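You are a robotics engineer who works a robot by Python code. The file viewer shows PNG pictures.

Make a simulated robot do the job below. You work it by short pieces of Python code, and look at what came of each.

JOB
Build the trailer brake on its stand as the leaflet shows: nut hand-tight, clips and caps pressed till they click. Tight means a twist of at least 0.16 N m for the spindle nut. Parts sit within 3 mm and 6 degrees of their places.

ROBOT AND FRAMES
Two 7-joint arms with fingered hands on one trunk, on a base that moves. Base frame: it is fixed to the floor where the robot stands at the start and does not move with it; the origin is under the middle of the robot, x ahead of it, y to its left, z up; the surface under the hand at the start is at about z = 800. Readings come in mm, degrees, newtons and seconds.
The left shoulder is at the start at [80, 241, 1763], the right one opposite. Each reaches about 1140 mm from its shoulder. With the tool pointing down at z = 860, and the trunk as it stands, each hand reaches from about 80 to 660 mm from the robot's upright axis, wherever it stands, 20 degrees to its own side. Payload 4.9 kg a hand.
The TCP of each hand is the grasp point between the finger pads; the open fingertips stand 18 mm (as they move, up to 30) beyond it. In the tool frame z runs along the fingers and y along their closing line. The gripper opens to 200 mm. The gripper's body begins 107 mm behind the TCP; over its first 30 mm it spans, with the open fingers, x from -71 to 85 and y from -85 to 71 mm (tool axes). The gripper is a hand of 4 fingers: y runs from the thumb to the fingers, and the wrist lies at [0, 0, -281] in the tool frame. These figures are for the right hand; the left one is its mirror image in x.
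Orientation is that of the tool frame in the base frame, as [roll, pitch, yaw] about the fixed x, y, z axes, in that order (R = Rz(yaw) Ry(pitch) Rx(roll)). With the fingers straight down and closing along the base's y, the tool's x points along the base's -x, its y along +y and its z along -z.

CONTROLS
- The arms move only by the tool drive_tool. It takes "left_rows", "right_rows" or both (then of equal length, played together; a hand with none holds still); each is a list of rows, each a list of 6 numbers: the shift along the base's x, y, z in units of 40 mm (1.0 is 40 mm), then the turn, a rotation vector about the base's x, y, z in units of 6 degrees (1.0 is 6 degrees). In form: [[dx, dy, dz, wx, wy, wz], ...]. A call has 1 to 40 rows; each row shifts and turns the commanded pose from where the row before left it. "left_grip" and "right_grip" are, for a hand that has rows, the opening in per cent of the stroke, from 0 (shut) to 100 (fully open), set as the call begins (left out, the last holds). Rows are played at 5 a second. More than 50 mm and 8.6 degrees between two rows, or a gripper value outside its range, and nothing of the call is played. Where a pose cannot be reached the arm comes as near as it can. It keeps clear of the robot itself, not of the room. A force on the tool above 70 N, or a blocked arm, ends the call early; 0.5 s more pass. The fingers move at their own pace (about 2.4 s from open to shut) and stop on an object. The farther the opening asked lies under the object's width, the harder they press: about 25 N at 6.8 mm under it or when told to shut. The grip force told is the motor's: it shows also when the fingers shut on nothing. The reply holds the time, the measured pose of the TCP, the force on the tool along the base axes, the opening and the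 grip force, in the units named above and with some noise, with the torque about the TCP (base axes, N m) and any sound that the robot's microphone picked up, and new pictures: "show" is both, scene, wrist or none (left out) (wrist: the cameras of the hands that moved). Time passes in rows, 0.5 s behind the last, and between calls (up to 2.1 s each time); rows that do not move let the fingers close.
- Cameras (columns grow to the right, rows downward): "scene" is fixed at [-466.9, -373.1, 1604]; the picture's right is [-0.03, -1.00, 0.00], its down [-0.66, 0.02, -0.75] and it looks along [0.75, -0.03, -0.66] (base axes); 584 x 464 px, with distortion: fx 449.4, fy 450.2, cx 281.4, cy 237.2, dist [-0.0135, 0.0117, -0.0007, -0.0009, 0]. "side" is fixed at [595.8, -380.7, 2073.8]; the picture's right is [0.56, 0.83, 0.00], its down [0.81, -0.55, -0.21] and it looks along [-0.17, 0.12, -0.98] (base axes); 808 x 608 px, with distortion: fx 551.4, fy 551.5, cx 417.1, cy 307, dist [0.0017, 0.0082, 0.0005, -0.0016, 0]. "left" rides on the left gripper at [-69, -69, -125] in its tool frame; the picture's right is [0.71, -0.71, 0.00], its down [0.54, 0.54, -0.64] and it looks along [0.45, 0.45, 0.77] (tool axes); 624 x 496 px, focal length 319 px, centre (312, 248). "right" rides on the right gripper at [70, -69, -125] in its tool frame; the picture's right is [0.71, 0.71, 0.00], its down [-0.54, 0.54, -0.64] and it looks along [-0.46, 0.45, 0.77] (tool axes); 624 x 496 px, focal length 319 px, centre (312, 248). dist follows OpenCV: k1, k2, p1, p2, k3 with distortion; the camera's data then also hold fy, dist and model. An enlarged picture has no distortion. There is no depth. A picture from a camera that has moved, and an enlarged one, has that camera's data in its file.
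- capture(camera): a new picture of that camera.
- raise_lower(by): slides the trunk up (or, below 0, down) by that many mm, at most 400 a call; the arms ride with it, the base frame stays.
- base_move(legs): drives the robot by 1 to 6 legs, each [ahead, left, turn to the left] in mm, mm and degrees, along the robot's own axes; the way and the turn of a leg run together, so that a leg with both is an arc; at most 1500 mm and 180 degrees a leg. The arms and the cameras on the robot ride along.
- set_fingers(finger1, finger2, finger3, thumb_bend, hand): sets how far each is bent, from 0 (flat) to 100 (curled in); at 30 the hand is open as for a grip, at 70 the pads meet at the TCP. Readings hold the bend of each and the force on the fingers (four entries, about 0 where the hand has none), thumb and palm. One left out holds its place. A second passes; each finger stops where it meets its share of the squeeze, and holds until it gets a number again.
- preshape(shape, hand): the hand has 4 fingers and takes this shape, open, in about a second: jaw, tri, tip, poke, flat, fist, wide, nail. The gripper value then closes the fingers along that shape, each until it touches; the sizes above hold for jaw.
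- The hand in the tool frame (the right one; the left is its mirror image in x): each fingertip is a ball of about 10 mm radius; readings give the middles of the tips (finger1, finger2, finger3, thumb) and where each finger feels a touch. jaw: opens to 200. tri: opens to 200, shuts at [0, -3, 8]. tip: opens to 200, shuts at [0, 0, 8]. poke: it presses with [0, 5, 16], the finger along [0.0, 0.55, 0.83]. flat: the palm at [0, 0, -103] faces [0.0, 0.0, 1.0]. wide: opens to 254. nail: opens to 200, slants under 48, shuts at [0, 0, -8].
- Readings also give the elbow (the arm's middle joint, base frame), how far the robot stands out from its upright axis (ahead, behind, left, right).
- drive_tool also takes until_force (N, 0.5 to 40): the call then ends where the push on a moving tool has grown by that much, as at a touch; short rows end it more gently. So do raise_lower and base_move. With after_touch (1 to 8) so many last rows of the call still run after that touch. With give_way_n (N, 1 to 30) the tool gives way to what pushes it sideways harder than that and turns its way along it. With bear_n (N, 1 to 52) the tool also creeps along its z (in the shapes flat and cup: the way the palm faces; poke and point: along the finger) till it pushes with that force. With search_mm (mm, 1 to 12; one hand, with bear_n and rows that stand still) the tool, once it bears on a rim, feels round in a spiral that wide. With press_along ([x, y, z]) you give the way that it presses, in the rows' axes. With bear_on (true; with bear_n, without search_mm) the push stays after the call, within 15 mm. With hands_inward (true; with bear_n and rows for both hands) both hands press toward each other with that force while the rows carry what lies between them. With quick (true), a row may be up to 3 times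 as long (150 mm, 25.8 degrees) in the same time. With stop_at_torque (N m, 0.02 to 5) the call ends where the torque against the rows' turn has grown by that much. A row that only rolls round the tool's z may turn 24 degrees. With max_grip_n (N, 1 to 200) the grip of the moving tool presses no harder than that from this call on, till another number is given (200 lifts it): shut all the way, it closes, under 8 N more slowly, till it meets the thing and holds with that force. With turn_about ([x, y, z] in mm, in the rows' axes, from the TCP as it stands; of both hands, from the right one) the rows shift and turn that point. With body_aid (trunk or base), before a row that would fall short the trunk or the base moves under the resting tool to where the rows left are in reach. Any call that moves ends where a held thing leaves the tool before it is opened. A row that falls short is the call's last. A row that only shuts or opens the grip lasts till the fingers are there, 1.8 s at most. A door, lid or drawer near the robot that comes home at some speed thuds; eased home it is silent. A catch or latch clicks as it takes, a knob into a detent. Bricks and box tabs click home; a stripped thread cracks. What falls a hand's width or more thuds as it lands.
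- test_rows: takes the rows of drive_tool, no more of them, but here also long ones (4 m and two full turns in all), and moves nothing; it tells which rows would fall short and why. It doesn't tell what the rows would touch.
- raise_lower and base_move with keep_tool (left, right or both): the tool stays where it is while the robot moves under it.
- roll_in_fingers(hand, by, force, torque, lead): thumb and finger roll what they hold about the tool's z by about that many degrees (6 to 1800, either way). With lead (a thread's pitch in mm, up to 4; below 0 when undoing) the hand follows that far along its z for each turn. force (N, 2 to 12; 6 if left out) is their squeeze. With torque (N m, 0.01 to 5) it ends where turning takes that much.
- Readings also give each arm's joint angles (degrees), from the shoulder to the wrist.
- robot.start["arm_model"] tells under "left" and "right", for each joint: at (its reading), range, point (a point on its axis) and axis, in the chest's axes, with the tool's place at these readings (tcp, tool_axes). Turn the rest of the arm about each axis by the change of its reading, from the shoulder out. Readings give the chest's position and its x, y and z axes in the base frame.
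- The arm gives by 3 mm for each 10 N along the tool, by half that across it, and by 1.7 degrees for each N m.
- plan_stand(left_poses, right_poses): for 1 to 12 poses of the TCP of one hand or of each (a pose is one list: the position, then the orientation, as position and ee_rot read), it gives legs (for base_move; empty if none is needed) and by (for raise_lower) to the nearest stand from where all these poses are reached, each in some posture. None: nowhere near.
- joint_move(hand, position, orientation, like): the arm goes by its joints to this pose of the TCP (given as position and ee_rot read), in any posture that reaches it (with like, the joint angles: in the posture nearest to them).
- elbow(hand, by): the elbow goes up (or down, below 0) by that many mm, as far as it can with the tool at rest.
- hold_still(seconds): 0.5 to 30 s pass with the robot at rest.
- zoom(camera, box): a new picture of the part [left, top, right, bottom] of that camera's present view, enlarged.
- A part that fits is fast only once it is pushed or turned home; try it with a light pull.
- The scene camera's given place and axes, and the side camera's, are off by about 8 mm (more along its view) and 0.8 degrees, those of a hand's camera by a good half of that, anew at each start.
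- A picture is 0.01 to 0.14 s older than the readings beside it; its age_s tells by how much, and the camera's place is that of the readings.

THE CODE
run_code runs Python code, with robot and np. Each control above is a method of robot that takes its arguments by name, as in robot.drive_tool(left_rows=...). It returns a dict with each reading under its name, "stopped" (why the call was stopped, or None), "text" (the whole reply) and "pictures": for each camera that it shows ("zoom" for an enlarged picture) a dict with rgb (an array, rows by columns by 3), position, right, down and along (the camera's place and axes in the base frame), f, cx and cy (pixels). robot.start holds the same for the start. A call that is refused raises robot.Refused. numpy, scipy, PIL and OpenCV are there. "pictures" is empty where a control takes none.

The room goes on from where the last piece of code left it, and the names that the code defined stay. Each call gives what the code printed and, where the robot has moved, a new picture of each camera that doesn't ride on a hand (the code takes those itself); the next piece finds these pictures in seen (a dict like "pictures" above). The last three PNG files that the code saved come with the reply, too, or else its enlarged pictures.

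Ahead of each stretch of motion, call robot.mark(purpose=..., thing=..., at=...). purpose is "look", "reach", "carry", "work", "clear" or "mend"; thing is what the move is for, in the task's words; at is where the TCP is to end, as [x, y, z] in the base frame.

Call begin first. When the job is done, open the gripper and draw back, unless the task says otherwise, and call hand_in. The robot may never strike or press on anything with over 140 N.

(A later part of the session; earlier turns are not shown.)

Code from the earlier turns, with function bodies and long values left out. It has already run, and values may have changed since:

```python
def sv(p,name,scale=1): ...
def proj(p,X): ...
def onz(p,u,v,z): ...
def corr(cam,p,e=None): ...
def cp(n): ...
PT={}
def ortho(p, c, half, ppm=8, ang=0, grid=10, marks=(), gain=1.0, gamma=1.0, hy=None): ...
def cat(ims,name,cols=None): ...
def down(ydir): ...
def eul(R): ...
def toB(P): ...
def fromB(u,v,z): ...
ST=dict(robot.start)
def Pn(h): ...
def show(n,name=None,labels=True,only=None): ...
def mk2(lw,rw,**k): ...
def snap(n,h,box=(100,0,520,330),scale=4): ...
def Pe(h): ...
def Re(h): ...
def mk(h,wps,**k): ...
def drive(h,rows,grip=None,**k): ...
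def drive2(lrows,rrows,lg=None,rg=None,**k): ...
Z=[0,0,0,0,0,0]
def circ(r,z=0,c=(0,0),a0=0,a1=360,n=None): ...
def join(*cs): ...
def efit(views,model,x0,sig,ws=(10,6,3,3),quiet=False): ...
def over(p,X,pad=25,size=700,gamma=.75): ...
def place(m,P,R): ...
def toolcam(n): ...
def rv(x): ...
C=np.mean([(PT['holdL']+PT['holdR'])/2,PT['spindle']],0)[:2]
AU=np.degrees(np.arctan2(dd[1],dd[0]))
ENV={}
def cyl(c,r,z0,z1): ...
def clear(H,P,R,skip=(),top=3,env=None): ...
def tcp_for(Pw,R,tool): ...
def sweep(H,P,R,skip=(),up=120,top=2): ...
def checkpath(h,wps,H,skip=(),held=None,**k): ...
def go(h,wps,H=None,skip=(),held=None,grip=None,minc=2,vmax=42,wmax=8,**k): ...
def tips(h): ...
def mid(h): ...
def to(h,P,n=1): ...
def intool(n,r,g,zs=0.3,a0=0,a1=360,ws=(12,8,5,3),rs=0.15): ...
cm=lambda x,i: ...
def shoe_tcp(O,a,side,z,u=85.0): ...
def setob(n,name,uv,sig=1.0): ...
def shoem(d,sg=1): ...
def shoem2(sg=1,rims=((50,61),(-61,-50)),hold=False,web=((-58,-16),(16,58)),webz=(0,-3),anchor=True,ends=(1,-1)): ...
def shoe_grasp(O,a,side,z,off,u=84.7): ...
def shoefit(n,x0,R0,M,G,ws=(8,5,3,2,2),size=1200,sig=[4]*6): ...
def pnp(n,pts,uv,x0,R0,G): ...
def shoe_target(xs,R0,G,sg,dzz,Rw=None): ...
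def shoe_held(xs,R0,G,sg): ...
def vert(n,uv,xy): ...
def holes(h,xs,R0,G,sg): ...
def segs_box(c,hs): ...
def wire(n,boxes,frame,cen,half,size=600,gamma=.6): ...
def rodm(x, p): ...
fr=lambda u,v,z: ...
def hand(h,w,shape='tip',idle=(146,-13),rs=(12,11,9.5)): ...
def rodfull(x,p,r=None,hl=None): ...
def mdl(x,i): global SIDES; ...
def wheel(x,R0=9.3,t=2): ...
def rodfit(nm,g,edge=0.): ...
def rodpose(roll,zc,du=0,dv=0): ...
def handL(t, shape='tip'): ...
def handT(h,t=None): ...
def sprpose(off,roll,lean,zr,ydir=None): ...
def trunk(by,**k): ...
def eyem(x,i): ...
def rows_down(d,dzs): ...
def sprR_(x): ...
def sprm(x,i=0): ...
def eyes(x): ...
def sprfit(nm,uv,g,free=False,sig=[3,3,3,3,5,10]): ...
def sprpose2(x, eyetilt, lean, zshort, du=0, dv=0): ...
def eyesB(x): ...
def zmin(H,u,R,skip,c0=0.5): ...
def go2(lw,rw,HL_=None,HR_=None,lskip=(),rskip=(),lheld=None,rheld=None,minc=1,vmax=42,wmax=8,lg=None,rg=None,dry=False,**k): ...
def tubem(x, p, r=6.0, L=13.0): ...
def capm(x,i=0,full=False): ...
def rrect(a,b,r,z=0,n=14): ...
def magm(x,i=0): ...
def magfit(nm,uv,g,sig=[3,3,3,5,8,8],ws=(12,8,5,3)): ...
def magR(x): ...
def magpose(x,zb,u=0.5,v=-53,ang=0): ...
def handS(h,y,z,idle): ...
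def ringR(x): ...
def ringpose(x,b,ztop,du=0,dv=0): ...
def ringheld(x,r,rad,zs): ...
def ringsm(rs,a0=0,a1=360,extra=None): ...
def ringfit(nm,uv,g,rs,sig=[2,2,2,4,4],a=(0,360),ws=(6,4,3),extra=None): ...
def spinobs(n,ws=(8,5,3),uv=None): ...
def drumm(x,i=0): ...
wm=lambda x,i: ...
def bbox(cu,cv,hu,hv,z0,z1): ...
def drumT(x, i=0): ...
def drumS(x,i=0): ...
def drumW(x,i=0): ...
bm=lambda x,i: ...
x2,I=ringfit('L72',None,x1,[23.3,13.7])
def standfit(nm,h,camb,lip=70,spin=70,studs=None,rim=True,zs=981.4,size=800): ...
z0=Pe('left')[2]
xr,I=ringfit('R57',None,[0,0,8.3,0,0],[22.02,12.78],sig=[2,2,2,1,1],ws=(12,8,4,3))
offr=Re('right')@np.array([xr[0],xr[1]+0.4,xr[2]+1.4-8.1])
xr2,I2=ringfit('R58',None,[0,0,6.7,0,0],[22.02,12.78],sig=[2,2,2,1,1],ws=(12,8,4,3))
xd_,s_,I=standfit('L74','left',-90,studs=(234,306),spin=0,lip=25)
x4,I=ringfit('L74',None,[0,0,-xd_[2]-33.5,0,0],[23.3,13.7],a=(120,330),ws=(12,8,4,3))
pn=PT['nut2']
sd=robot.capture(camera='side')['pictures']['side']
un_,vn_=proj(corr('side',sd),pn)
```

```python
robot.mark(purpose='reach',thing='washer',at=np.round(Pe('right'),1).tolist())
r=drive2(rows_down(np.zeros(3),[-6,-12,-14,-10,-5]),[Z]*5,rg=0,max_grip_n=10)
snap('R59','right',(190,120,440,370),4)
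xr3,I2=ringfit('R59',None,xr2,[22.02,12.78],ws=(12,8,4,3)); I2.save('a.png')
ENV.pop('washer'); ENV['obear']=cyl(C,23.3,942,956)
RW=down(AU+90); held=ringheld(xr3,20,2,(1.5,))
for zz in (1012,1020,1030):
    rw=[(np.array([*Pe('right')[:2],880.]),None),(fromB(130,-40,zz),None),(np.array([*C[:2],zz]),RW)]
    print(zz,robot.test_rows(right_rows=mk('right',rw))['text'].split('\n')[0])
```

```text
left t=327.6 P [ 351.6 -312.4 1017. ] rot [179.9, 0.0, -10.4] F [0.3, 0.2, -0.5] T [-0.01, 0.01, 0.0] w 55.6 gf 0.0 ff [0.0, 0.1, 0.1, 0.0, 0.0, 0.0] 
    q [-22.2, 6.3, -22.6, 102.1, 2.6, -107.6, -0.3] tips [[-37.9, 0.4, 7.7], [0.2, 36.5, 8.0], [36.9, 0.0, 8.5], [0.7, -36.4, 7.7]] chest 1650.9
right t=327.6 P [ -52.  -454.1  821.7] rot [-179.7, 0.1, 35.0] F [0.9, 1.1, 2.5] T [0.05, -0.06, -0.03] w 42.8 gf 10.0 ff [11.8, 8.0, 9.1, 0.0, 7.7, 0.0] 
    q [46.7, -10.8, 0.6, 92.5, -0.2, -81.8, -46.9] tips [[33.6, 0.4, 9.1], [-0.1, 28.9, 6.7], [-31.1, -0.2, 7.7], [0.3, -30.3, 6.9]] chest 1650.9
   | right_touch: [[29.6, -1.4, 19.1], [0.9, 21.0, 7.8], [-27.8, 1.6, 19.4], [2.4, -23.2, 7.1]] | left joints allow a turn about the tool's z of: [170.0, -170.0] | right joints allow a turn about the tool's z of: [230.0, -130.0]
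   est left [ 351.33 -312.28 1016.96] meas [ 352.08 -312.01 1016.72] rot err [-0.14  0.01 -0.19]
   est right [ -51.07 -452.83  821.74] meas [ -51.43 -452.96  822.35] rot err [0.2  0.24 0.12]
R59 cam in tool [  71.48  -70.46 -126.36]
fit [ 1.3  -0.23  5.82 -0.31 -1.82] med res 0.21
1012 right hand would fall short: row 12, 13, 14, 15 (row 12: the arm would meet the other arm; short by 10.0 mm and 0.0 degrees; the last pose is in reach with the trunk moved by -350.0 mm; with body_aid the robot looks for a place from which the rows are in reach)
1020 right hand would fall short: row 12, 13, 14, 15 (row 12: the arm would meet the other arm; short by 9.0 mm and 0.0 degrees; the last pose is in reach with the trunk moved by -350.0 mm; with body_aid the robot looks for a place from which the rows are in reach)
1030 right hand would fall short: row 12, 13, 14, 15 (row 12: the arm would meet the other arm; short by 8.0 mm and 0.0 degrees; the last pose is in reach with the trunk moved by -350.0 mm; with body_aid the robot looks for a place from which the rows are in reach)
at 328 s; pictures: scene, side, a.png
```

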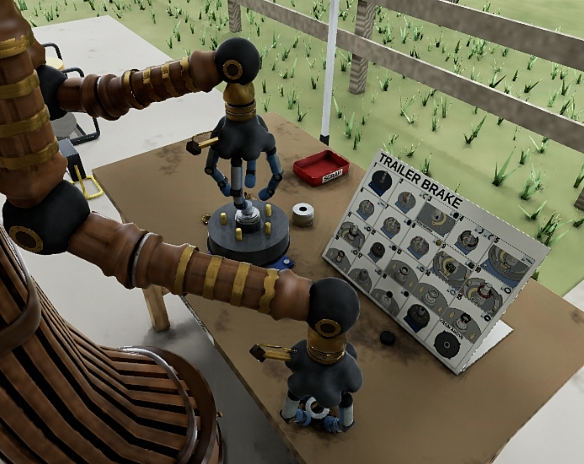

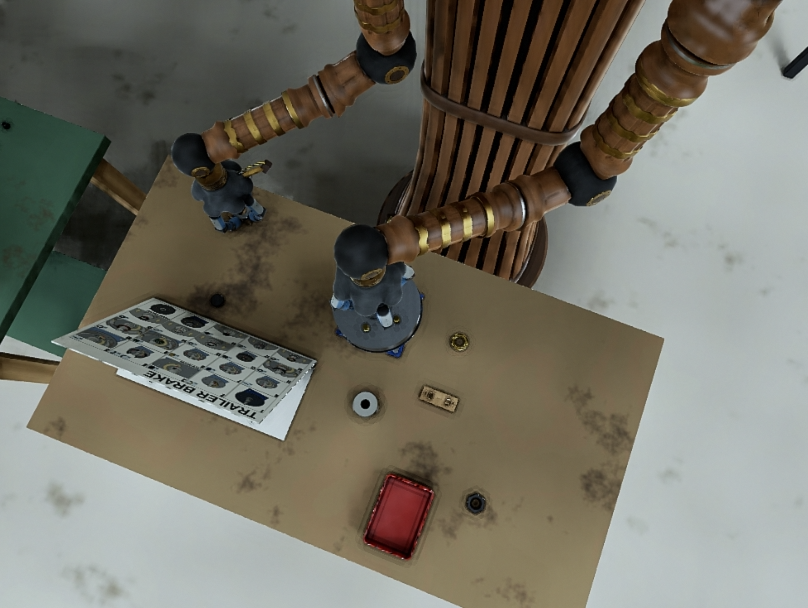

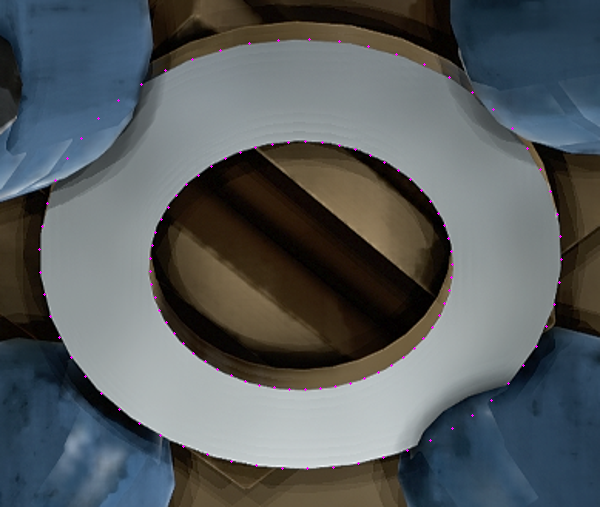

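```python
robot.mark(purpose='carry',thing='washer',at=[*np.round(C[:2],1).tolist(),972.0])
r=drive('right',rows_down(np.zeros(3),[-1.5,-2,-2.5]))
snap('R60','right',(190,120,440,370),4)
xr4,I2=ringfit('R60',None,xr3,[22.02,12.78],ws=(12,8,4,3)); sv(cp('R60'),'a.png')
```

```text
right t=328.6 P [ -50.5 -452.7  827.1] rot [-179.6, 0.3, 35.0] F [-0.3, 0.4, -0.3] T [0.02, 0.03, 0.03] w 43.2 gf 10.1 ff [8.5, 8.1, 7.3, 0.0, 8.9, 0.0] 
    q [46.6, -11.1, 0.6, 93.5, -0.3, -82.4, -46.7] tips [[31.9, 0.8, 7.5], [-1.1, 28.5, 7.1], [-26.9, -0.2, 7.1], [0.3, -30.3, 6.9]] chest 1651.0
   | right_touch: [[23.4, -0.8, 8.8], [1.7, 21.0, 6.9], [-20.0, -0.9, 6.4], [2.1, -23.8, 7.4]] | right joints allow a turn about the tool's z of: [230.0, -130.0]
   est right [ -51.03 -452.81  827.59] meas [ -50.91 -452.72  827.07] rot err [0.08 0.45 0.17]
R60 cam in tool [  68.62  -70.17 -124.67]
fit [ 1.22 -0.52  5.35 -1.08 -2.  ] med res 0.23
at 329 s; pictures: scene, side, a.png
```

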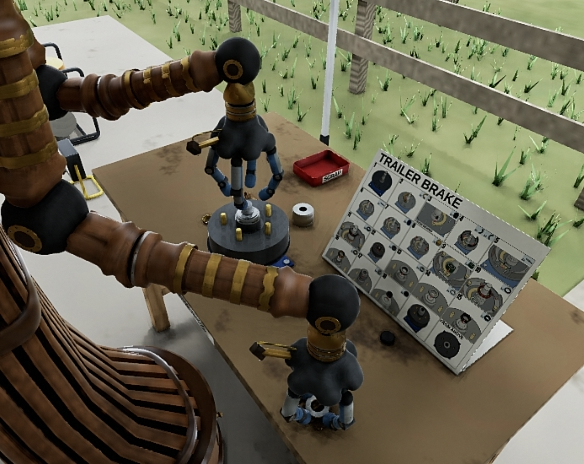

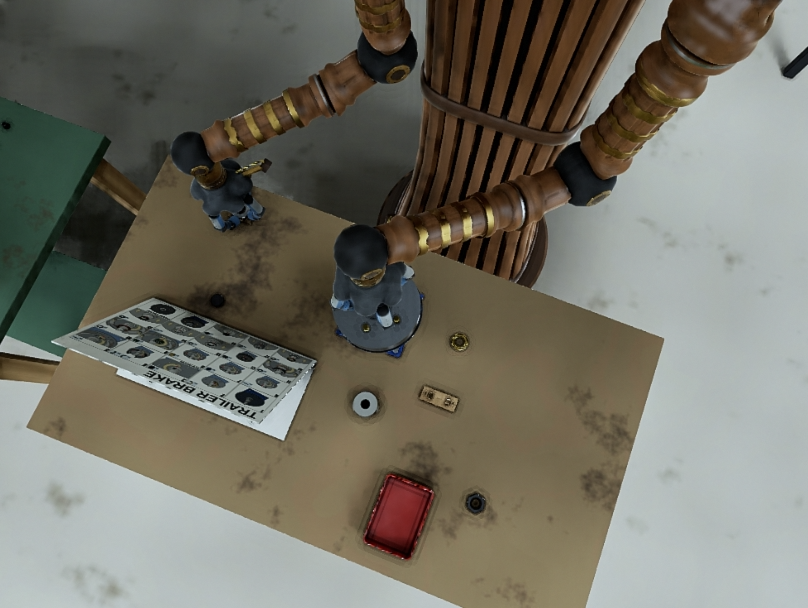

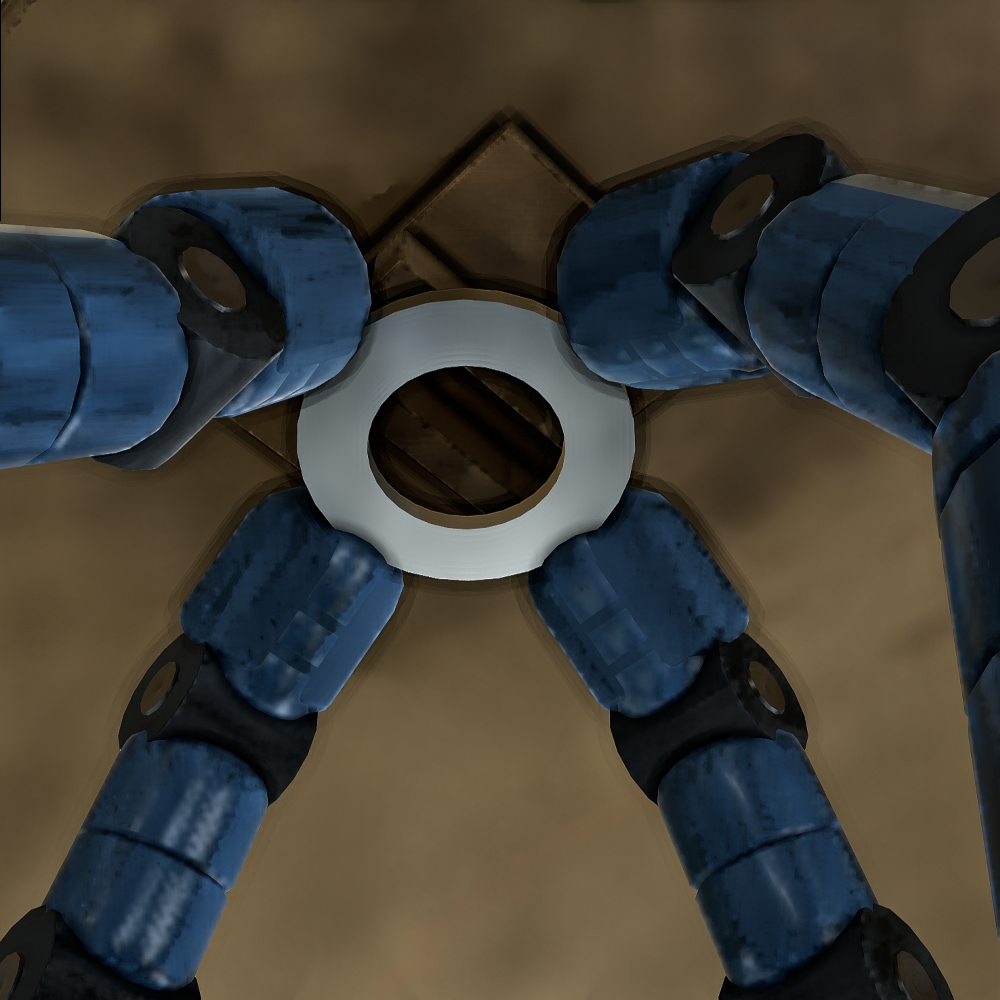

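```python
pn=np.array([825.0,-370.0,812.5]); print(toB(pn), fromB(*(toB(PT['nut2'])[:2]+[2,-1.5]),812.5))
pn=fromB(*(toB(PT['nut2'])[:2]+[2,-1.2]),812.5); PT['nut']=pn; ENV['nut']=cyl(pn,21,799,812.5)
held=ringheld(xr4,20,2,(1.5,))
PW=np.array([*C[:2],0])-(RW@np.array([xr4[0],xr4[1],0]))*[1,1,0]
lw=[(fromB(-150,110,1020),None),(np.array([*pn[:2],915.]),down(AU+58.4)),(np.array([*pn[:2],862.]),None)]
for zz in (1015,1025):
    rw=[(np.array([*Pe('right')[:2],880.]),None),(fromB(150,-45,zz),None),(PW+[0,0,zz],RW)]
    go2(lw,rw,hand('left',55,'jaw'),handT('right'),rheld=held,rskip=('table','wholder'),dry=True)
    print(robot.test_rows(left_rows=mk2(lw,rw)[0],right_rows=mk2(lw,rw)[1])['text'])
```

```text
[-355.3   318.36  812.5 ] [ 823.9  -369.57  812.5 ]
path 16 rows [(15.7, 'spindle', '-xn', 1), (32.7, 'nut', 'f2n', 15), (40.9, 'obear', '-xn', 0), (42.2, 'drum', '-xn', 0)]
path 15 rows [(13.6, 'spindle', 'an', 12), (38.9, 'obear', 'an', 12), (40.3, 'drum', 'an', 12), (119.4, 'plate', 'an', 9)]
hands apart 303 16 rows every row is in reach
every row is in reach
left fingertips at the last pose, as now bent (base frame): [[786.0, -372.0, 854.0], [826.0, -407.0, 854.0], [861.0, -368.0, 854.0], [822.0, -333.0, 854.0]]
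right fingertips at the last pose, as now bent (base frame): [[376.0, -297.0, 1007.0], [365.0, -337.0, 1008.0], [328.0, -329.0, 1008.0], [333.0, -289.0, 1008.0]]
path 16 rows [(15.7, 'spindle', '-xn', 1), (32.7, 'nut', 'f2n', 15), (40.9, 'obear', '-xn', 0), (42.2, 'drum', '-xn', 0)]
path 15 rows [(23.6, 'spindle', 'an', 12), (48.9, 'obear', 'an', 12), (50.3, 'drum', 'an', 12), (128.0, 'plate', 'an', 9)]
hands apart 303 16 rows every row is in reach
every row is in reach
left fingertips at the last pose, as now bent (base frame): [[786.0, -372.0, 854.0], [826.0, -407.0, 854.0], [861.0, -368.0, 854.0], [822.0, -333.0, 854.0]]
right fingertips at the last pose, as now bent (base frame): [[376.0, -297.0, 1017.0], [365.0, -337.0, 1018.0], [328.0, -329.0, 1018.0], [333.0, -289.0, 1018.0]]
at 329 s; pictures: scene, side
```

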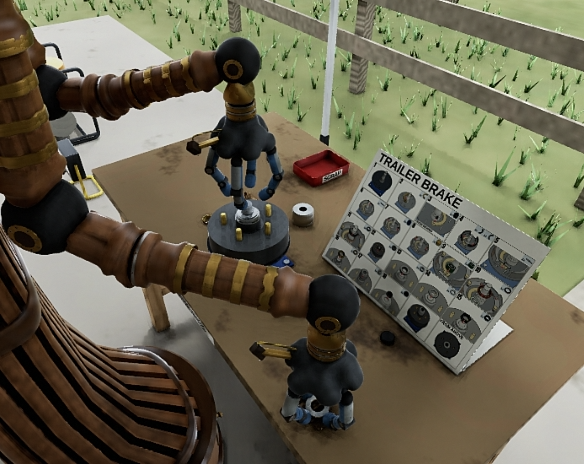

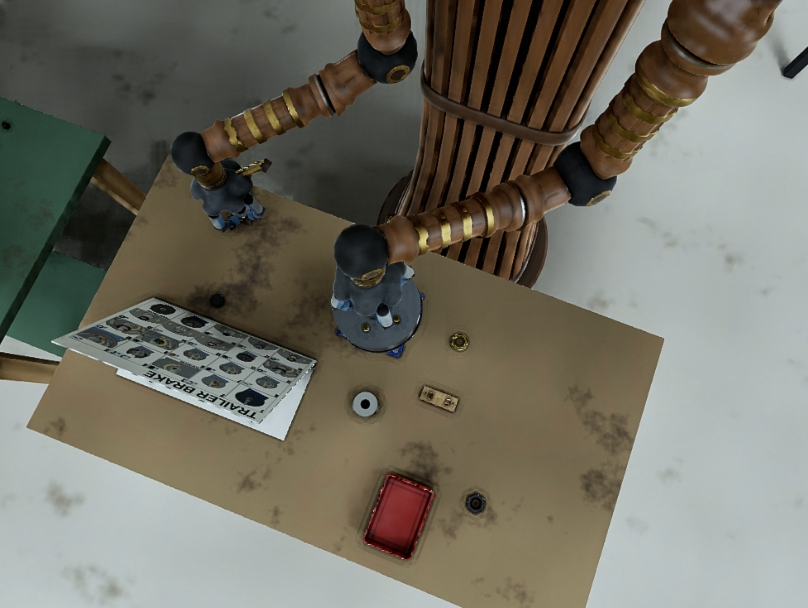

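```python
zz=1022
rw=[(np.array([*Pe('right')[:2],880.]),None),(fromB(150,-45,zz),None),(PW+[0,0,zz],RW)]
robot.mark(purpose='carry',thing='washer',at=np.round(PW+[0,0,zz],1).tolist())
r=go2(lw,rw,hand('left',55,'jaw'),handT('right'),rheld=held,rskip=('table','wholder'),lg=26)
snap('R61','right',(160,60,470,360),4); snap('L75','left',(190,80,440,330),4)
xr5,I2=ringfit('R61',None,xr4,[22.02,12.78],ws=(8,4,3))
xd_,s_,I=standfit('R61','right',225,studs=(162,234,306),spin=60,lip=50)
print('washer rel TCP',Re('right')@xr5[:3])
show('R61','a.png',only=['spindle']); I.save('b.png'); show('L75','c.png',only=['nut'])
```

```text
path 16 rows [(15.7, 'spindle', '-xn', 1), (32.7, 'nut', 'f2n', 15), (40.9, 'obear', '-xn', 0), (42.2, 'drum', '-xn', 0)]
path 15 rows [(20.6, 'spindle', 'an', 12), (45.9, 'obear', 'an', 12), (47.3, 'drum', 'an', 12), (125.5, 'plate', 'an', 9)]
hands apart 303 16 rows every row is in reach
left t=334.2 P [ 826.4 -368.9  861.4] rot [179.8, 0.1, 3.0] F [0.0, 0.4, -0.3] T [-0.03, 0.04, 0.04] w 51.1 gf 0.1 ff [0.1, 0.0, 0.0, 0.0, 0.1, 0.1] 
    q [2.8, 38.1, -4.6, 31.7, 3.2, -69.6, -32.8] tips [[-34.8, 0.1, 7.9], [0.6, 36.6, 7.5], [35.1, 0.0, 8.2], [-0.6, -36.5, 8.0]] chest 1650.4
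right t=334.2 P [ 349.7 -313.  1021.3] rot [-179.9, 0.0, 34.8] F [0.4, -0.2, -0.3] T [-0.01, -0.03, 0.0] w 42.7 gf 10.0 ff [7.8, 9.2, 5.1, 0.1, 10.9, 0.0] 
    q [75.7, -40.7, -63.7, 117.2, -35.9, -95.0, -21.9] tips [[29.2, -1.1, 8.0], [0.5, 26.5, 7.0], [-28.4, -0.1, 8.2], [0.3, -30.3, 6.9]] chest 1650.4
   | right_touch: [[23.5, -2.5, 7.8], [1.0, 20.1, 7.0], [-20.7, -0.1, 8.6], [0.0, -22.1, 6.7]] | left joints allow a turn about the tool's z of: [140.0, -210.0] | right joints allow a turn about the tool's z of: [90.0, -180.0]
   est left [ 825.31 -369.16  861.24] meas [ 825.62 -369.    861.05] rot err [-0.23  0.12 -0.26]
   est right [ 350.92 -312.67 1021.94] meas [ 350.97 -312.56 1021.93] rot err [ 0.05  0.02 -0.05]
R61 cam in tool [  71.79  -68.82 -126.18]
L75 cam in tool [ -70.77  -69.25 -124.32]
fit [ 0.65 -1.07  5.69 -1.16 -0.39] med res 0.24
fit [  1.23  -0.75 -99.33   0.02] med res 0.26
fit [0.79 0.32] med res 0.36
washer rel TCP [-0.07  1.25 -5.69]
at 334 s; pictures: scene, side, a.png, b.png, c.png
```

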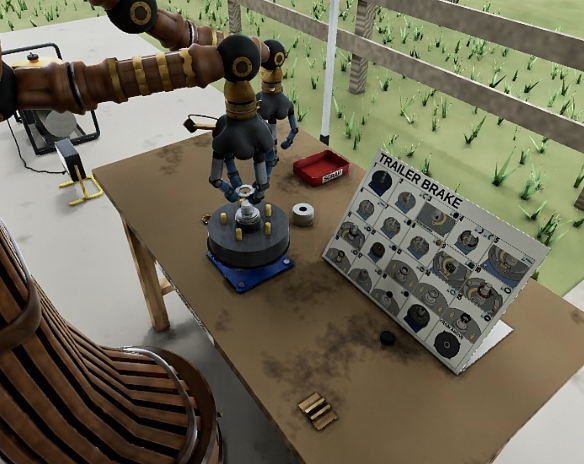

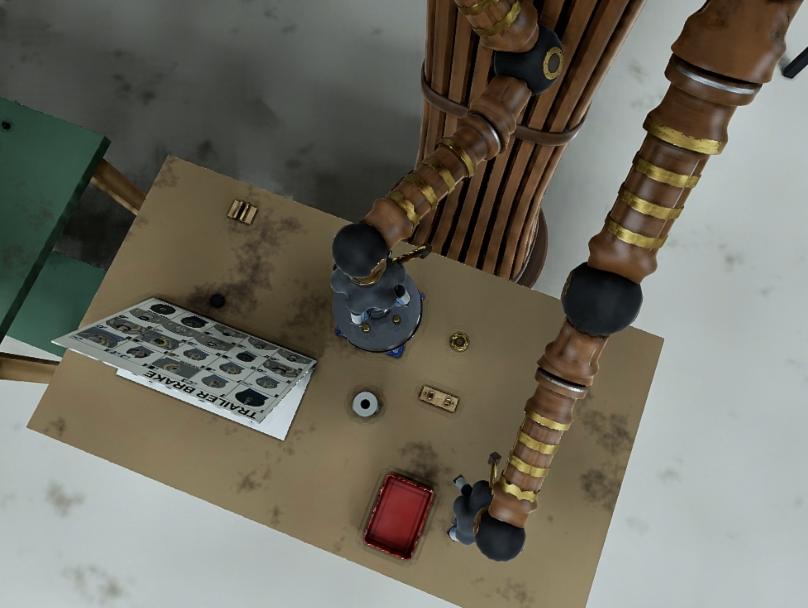

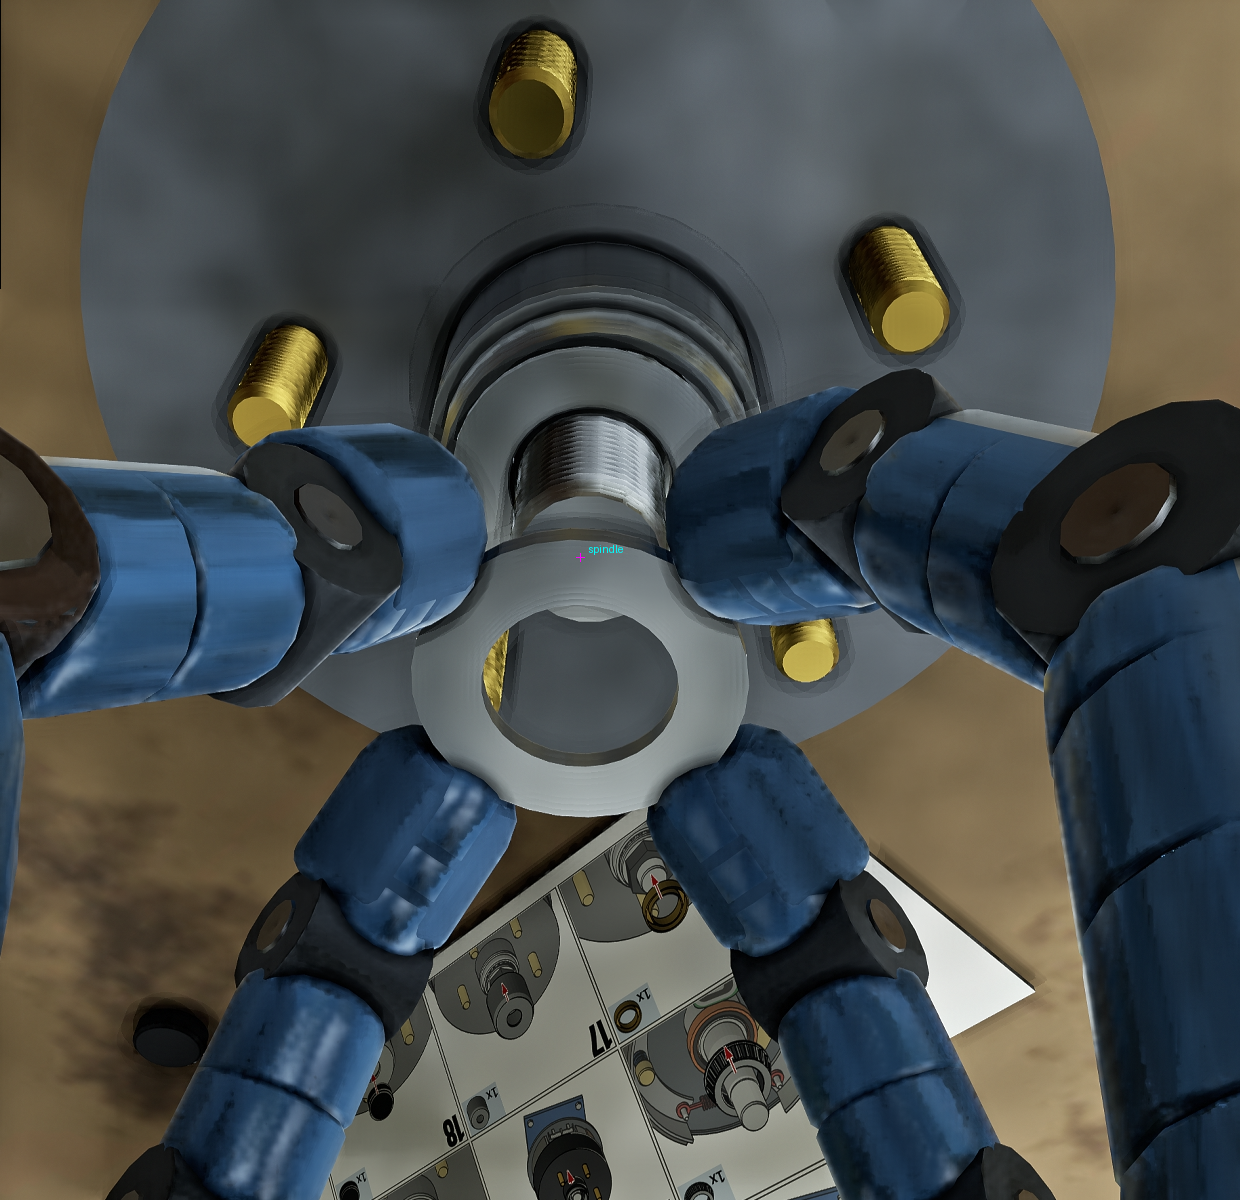

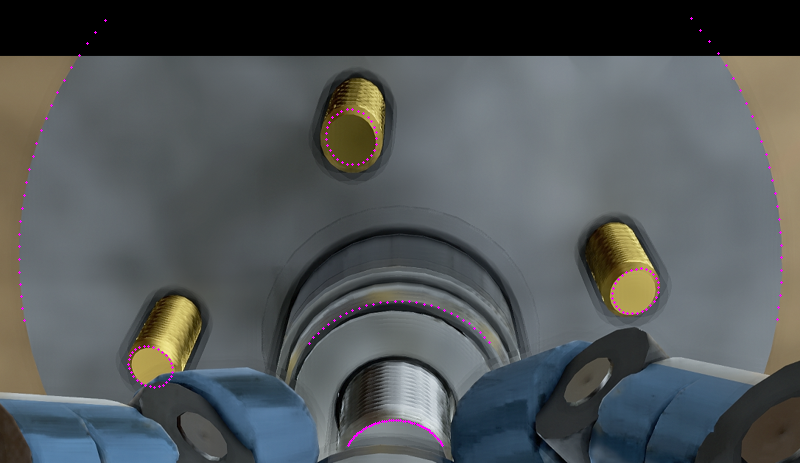

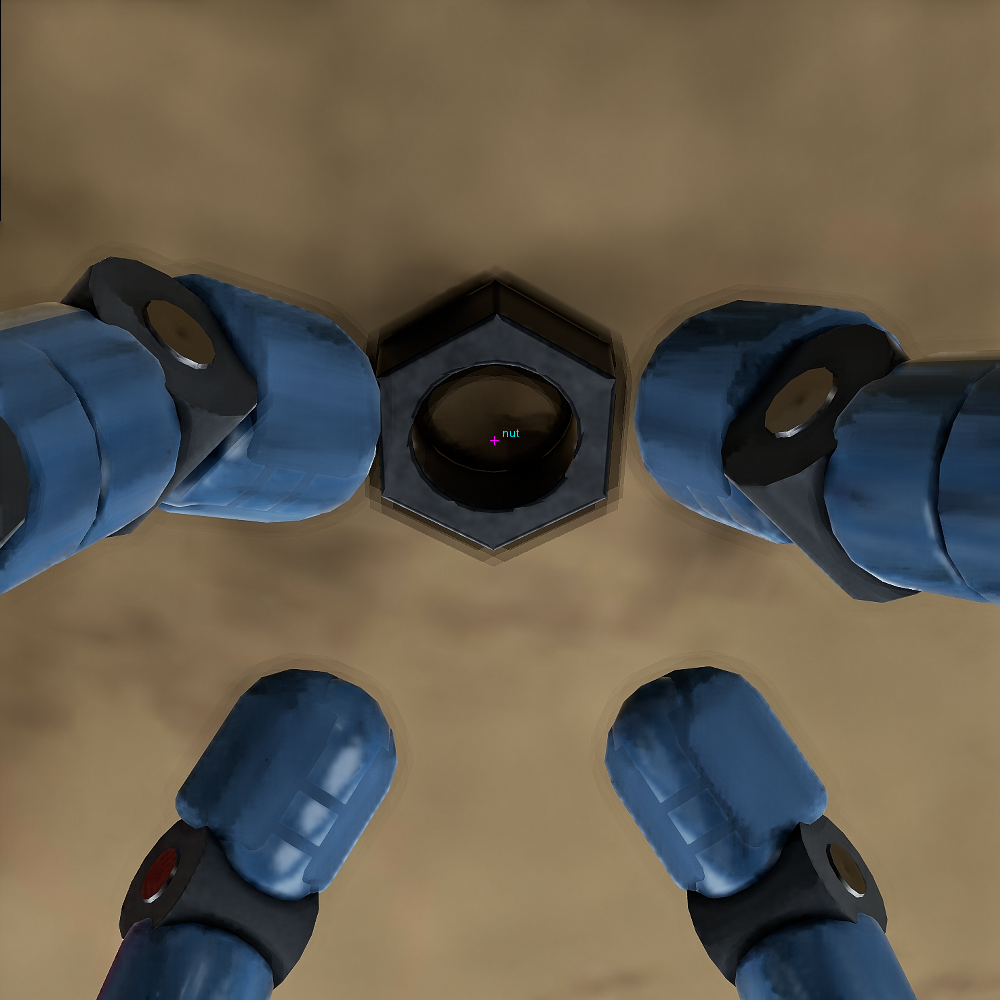

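```python
z0=Pe('right')[2]
robot.mark(purpose='carry',thing='washer',at=[*np.round(C[:2],1).tolist(),971.0])
r=drive('right',rows_down(np.array([0.85,-0.9,0]),[8,9,8,4,3,4,5,5,3,2,2,2]),until_force=2.5)
print('went',z0-Pn('right')[2])
snap('R62','right',(160,60,470,360),4)
xr6,I2=ringfit('R62',None,xr5,[22.02,12.78],ws=(8,4,3),a=(200,430))
xd_,s_,I=standfit('R62','right',225,studs=(162,234,306),spin=0,lip=25)
print('washer top',921.7-xd_[2]-xr6[2])
show('R62','a.png',only=['spindle'])
```

```text
right t=337.4 P [ 349.9 -313.5  971.5] rot [-179.9, 0.0, 34.8] F [-0.8, -0.6, 0.3] T [-0.02, -0.01, 0.01] w 42.7 gf 9.7 ff [7.2, 9.1, 4.9, 0.1, 10.7, 0.0] 
    q [75.4, -39.5, -60.6, 111.2, -33.6, -89.3, -20.4] tips [[29.2, -1.1, 8.0], [1.1, 27.4, 6.9], [-28.4, -0.1, 8.2], [0.3, -30.3, 6.9]] chest 1650.2
STOPPED stopped in row 12 (right hand): the force on the tool changed by as much as was asked; the commanded pose now lies on the row's line, as far along as the tool got
   | right_touch: [[23.8, -2.5, 8.0], [1.3, 21.3, 7.1], [-20.2, 0.2, 8.9], [0.3, -22.8, 7.3]] | right joints allow a turn about the tool's z of: [100.0, -180.0] | stopped in row 12 (right hand): the force on the tool changed by as much as was asked; the commanded pose now lies on the row's line, as far along as the tool got
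   est right [ 350.59 -313.4   971.65] meas [ 350.59 -313.4   971.65] rot err [ 0.1   0.02 -0.07]
went 50.44371589638547
R62 cam in tool [  70.37  -68.71 -125.38]
fit [ 0.51 -0.83  5.95 -0.44  0.4 ] med res 0.22
fit [  0.23   0.41 -50.19   1.21] med res 0.12
washer top 965.938932583122
at 337 s; pictures: scene, side, a.png
```

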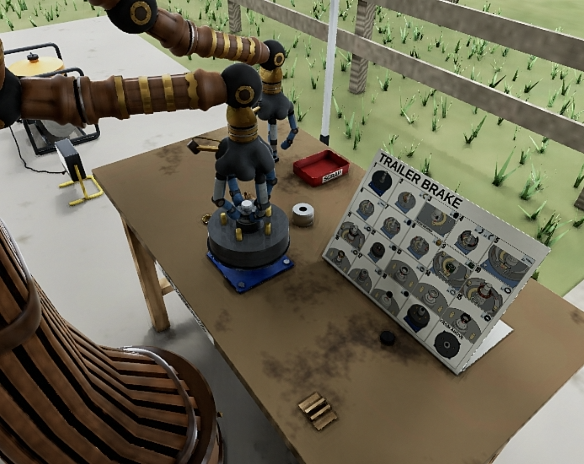

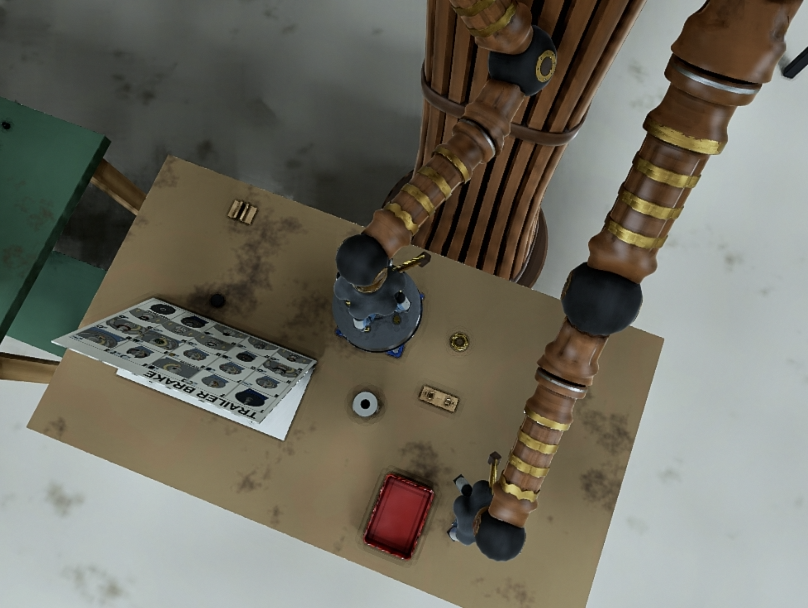

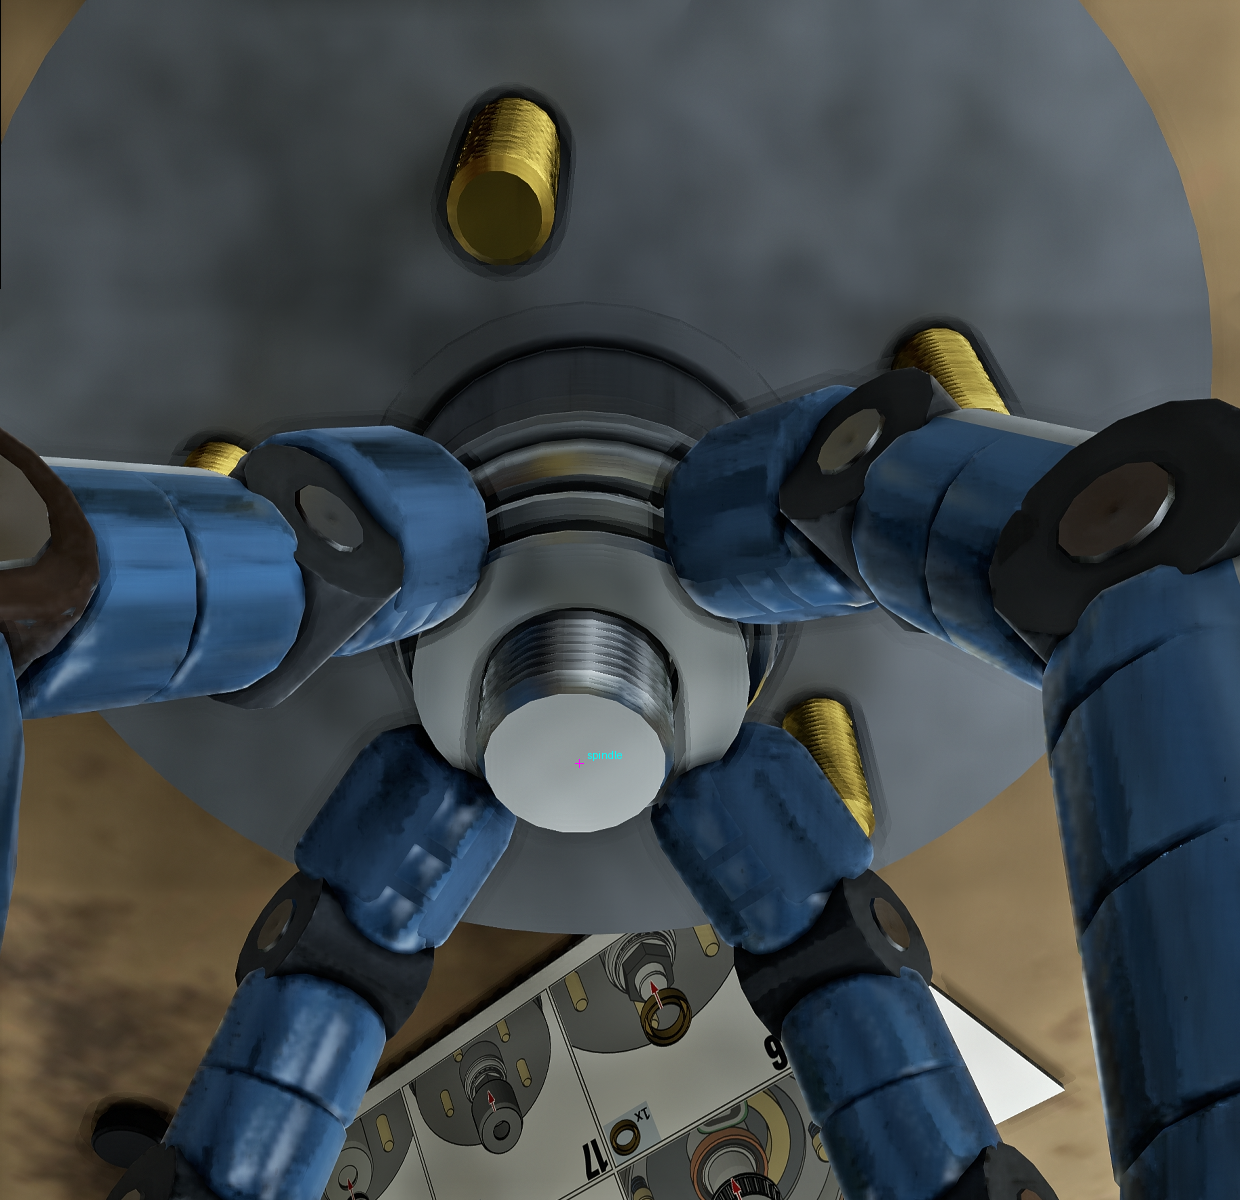

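```python
robot.mark(purpose='clear',thing='washer',at=[*np.round(C[:2],1).tolist(),1015.0])
r=drive('right',[Z]*2,grip=27)
snap('R63','right',(160,60,470,360),4)
xd_,s_,I=standfit('R63','right',225,studs=(162,234,306),spin=0,lip=25)
xr7,I2=ringfit('R63',None,[0,0,-xd_[2]-37,0,0],[22.02,12.78],ws=(12,8,4,3),a=(210,420),sig=[1,1,2,1,1])
print('washer top',921.7-xd_[2]-xr7[2])
show('R63','a.png',only=['spindle'])
pp=PT['plug']
for b in (60,70,80,90,100,110,120):
    print(b,clear(hand('right',40,'nail'),np.array([*pp[:2],802.]),down(AU+b),skip=('table','plug')),clear(hand('right',200,'nail'),np.array([*pp[:2],930.]),down(AU+b),skip=('table','plug'),top=1))
```

```text
right t=339.5 P [ 351.8 -315.3  971.6] rot [-179.9, -0.1, 34.8] F [0.3, -0.9, 0.3] T [0.01, 0.01, 0.02] w 54.8 gf 0.1 ff [0.1, 0.0, 0.0, 0.0, 0.1, 0.0] 
    q [75.5, -39.4, -60.6, 111.1, -33.4, -89.3, -20.5] tips [[36.1, 0.0, 8.2], [-0.6, 36.5, 7.8], [-37.3, 0.1, 8.1], [-0.7, -36.0, 7.9]] chest 1650.2
   | left_mean force: [-0.04, -0.1, 0.09] | right_mean force: [-0.23, -0.14, 0.13] | right joints allow a turn about the tool's z of: [100.0, -180.0]
   est right [ 351.   -314.07  971.52] meas [ 351.55 -314.98  971.34] rot err [ 0.1  -0.06 -0.06]
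R63 cam in tool [  69.21  -70.39 -124.36]
fit [  0.66   0.98 -49.58   1.28] med res 0.10
fit [-0.31 -0.62 12.8  -2.45  2.11] med res 0.27
washer top 958.4813165161592
60 [(-13.8, 'leaflet', '+x'), (130.4, 'wholder', '-x'), (166.4, 'drum', 'cam')] [(1.0, 'leaflet', 'f2n')]
70 [(-13.8, 'leaflet', 'f2'), (126.3, 'wholder', 'th'), (161.0, 'base', '+xn')] [(-4.3, 'leaflet', 'f2n')]
80 [(-13.9, 'leaflet', 'f2'), (120.1, 'wholder', 'th'), (144.1, 'base', '+xn')] [(-7.0, 'leaflet', 'f2')]
90 [(-14.5, 'leaflet', 'f2'), (117.2, 'wholder', 'th'), (135.2, 'base', '+xn')] [(-8.4, 'leaflet', 'f2')]
100 [(-13.9, 'leaflet', 'f2'), (116.1, 'wholder', 'th'), (134.7, 'base', '+xn')] [(-6.9, 'leaflet', 'f2')]
110 [(-13.7, 'leaflet', 'f2'), (118.8, 'wholder', 'th'), (139.4, 'plate', '+xn')] [(-4.4, 'leaflet', 'f2n')]
120 [(-13.5, 'leaflet', '-x'), (124.5, 'wholder', 'th'), (144.7, 'plate', '+xn')] [(1.1, 'leaflet', 'f2n')]
at 339 s; pictures: scene, side, a.png
```

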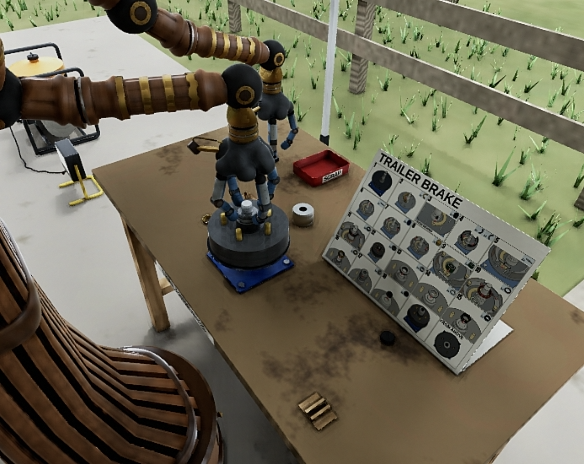

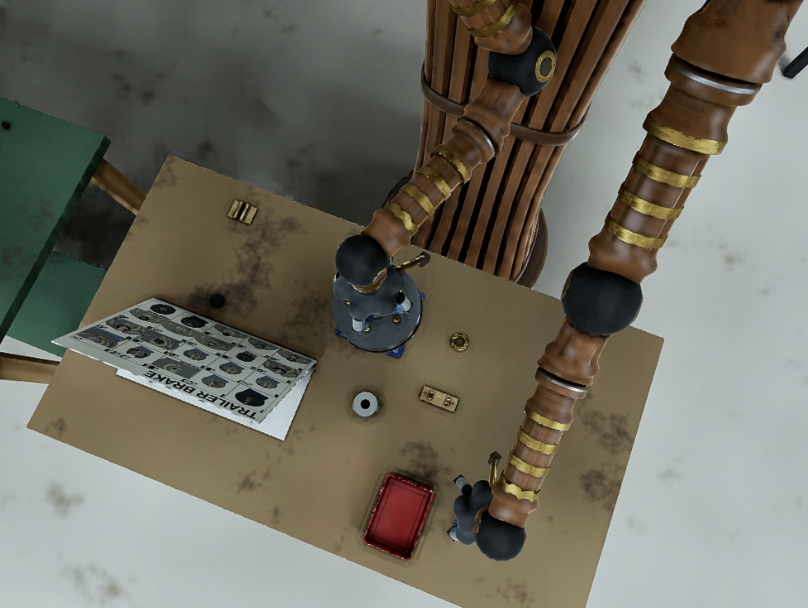

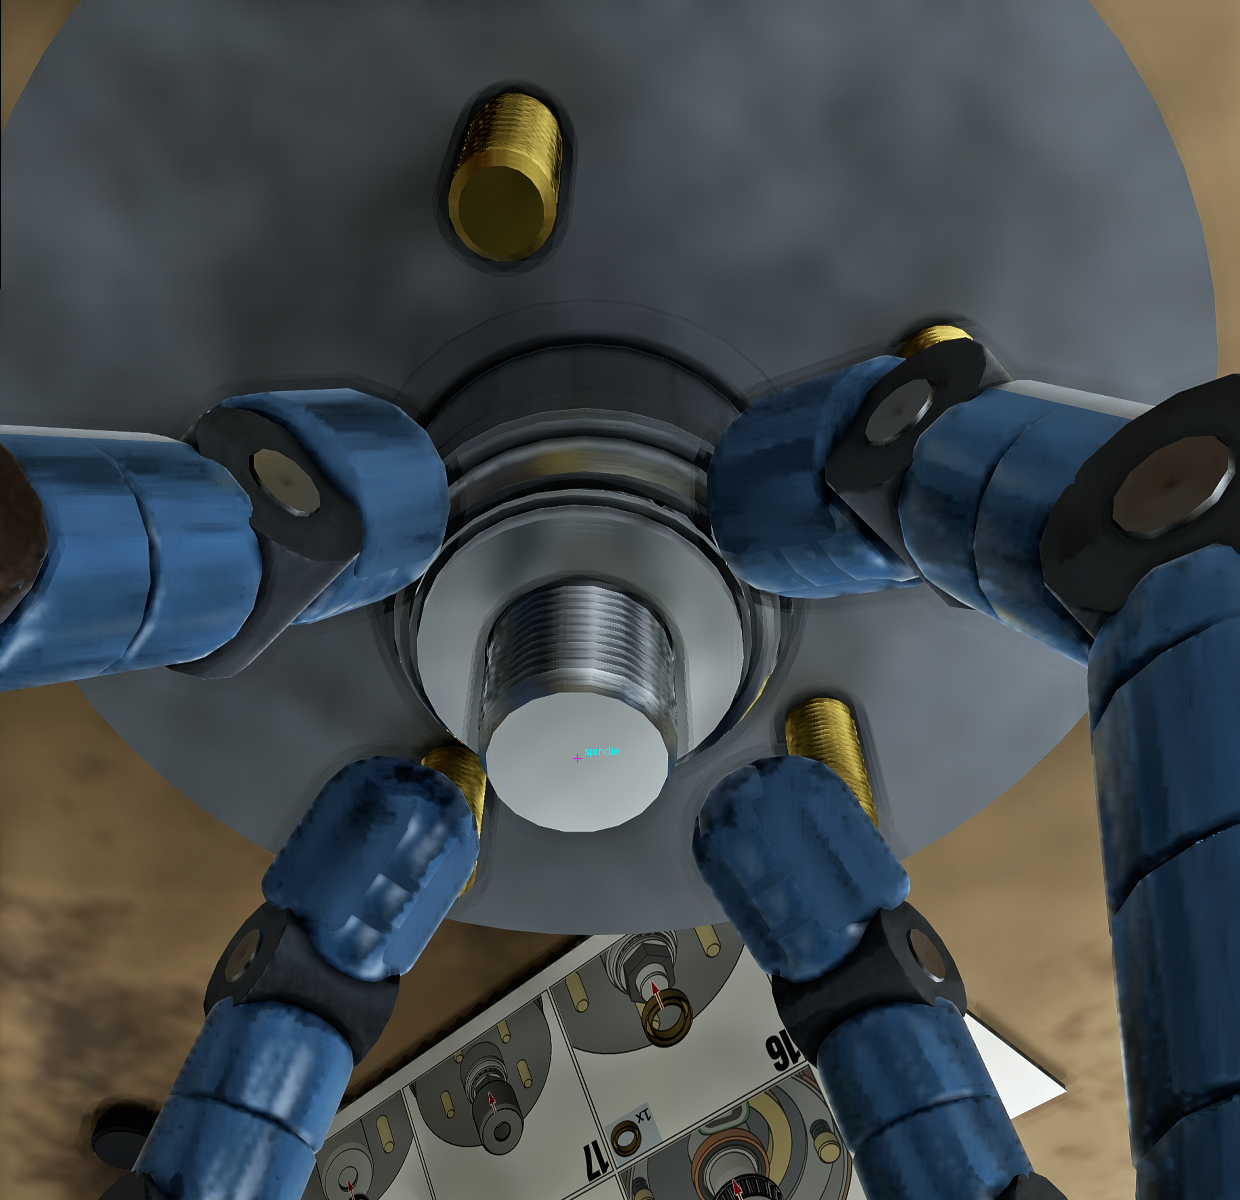

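```python
ENV['washer']=cyl(C,22,955,959)
robot.mark(purpose='reach',thing='plug',at=[*np.round(pp[:2],1).tolist(),865.0])
rw=[(np.array([*Pe('right')[:2],1035.]),None),(fromB(130,10,1020),None),(fromB(340,75,930),down(AU+135)),(np.array([*pp[:2],865.]),None)]
r=go('right',rw,hand('right',54,'jaw'),skip=('obear','washer','drum'),grip=27,minc=8)
def hexm(x,i=0):
    rc=x[4]/np.cos(np.pi/6); V=[np.array([rc*np.cos(a),rc*np.sin(a),0]) for a in np.radians(x[3]+30+60*np.arange(7))]
    X=np.vstack([V[k]+np.linspace(.15,.85,12)[:,None]*(V[k+1]-V[k]) for k in range(6)]); T=np.vstack([np.tile((V[k+1]-V[k])/rc,(12,1)) for k in range(6)])
    X,T=join((X,T),circ(x[5],0,n=50)); Rm=rv([x[6],x[7],0]) if len(x)>6 else np.eye(3)
    return place((X,T),np.array(x[:3]),Rm)
q=toolcam('L75'); g=onz(q,496,437,Pe('left')[2]-812.5)
xn=efit([q],hexm,[*g,15,17.7,13],[2,2,.5,4,1,1],ws=(10,6,3)); print(Pe('left')+Re('left')@xn[:3])
snap('R64','right',(170,60,460,330),4)
cat([over(q,hexm(xn)[0],size=600)],'a.png'); show('R64','b.png',only=['plug'])
```

```text
path 15 rows [(12.4, 'spindle', '+x', 1), (26.4, 'leaflet', '-x', 14), (39.4, 'plug', '+xn', 14), (45.4, 'table', 'f2n', 14)]
right t=343.4 P [ 108.9 -611.2  864.1] rot [-180.0, -0.2, 79.9] F [-0.1, 0.2, 0.8] T [0.01, -0.06, 0.03] w 54.8 gf 0.0 ff [0.1, 0.1, 0.0, 0.0, 0.0, 0.0] 
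    q [75.5, 15.1, -63.8, 77.9, 13.8, -84.8, -58.3] tips [[36.1, 0.0, 8.2], [-0.6, 36.5, 7.8], [-37.3, 0.1, 8.1], [-0.7, -36.0, 7.9]] chest 1650.8
   | right joints allow a turn about the tool's z of: [240.0, -160.0]
   est right [ 109.24 -611.32  864.86] meas [ 109.23 -611.01  864.83] rot err [ 0.14 -0.1   0.07]
fit [-0.47  0.72 48.73 15.22 17.43 12.92] med res 0.44
[ 824.88 -369.91  812.51]
R64 cam in tool [  69.89  -69.15 -126.16]
at 343 s; pictures: scene, side, a.png, b.png
```

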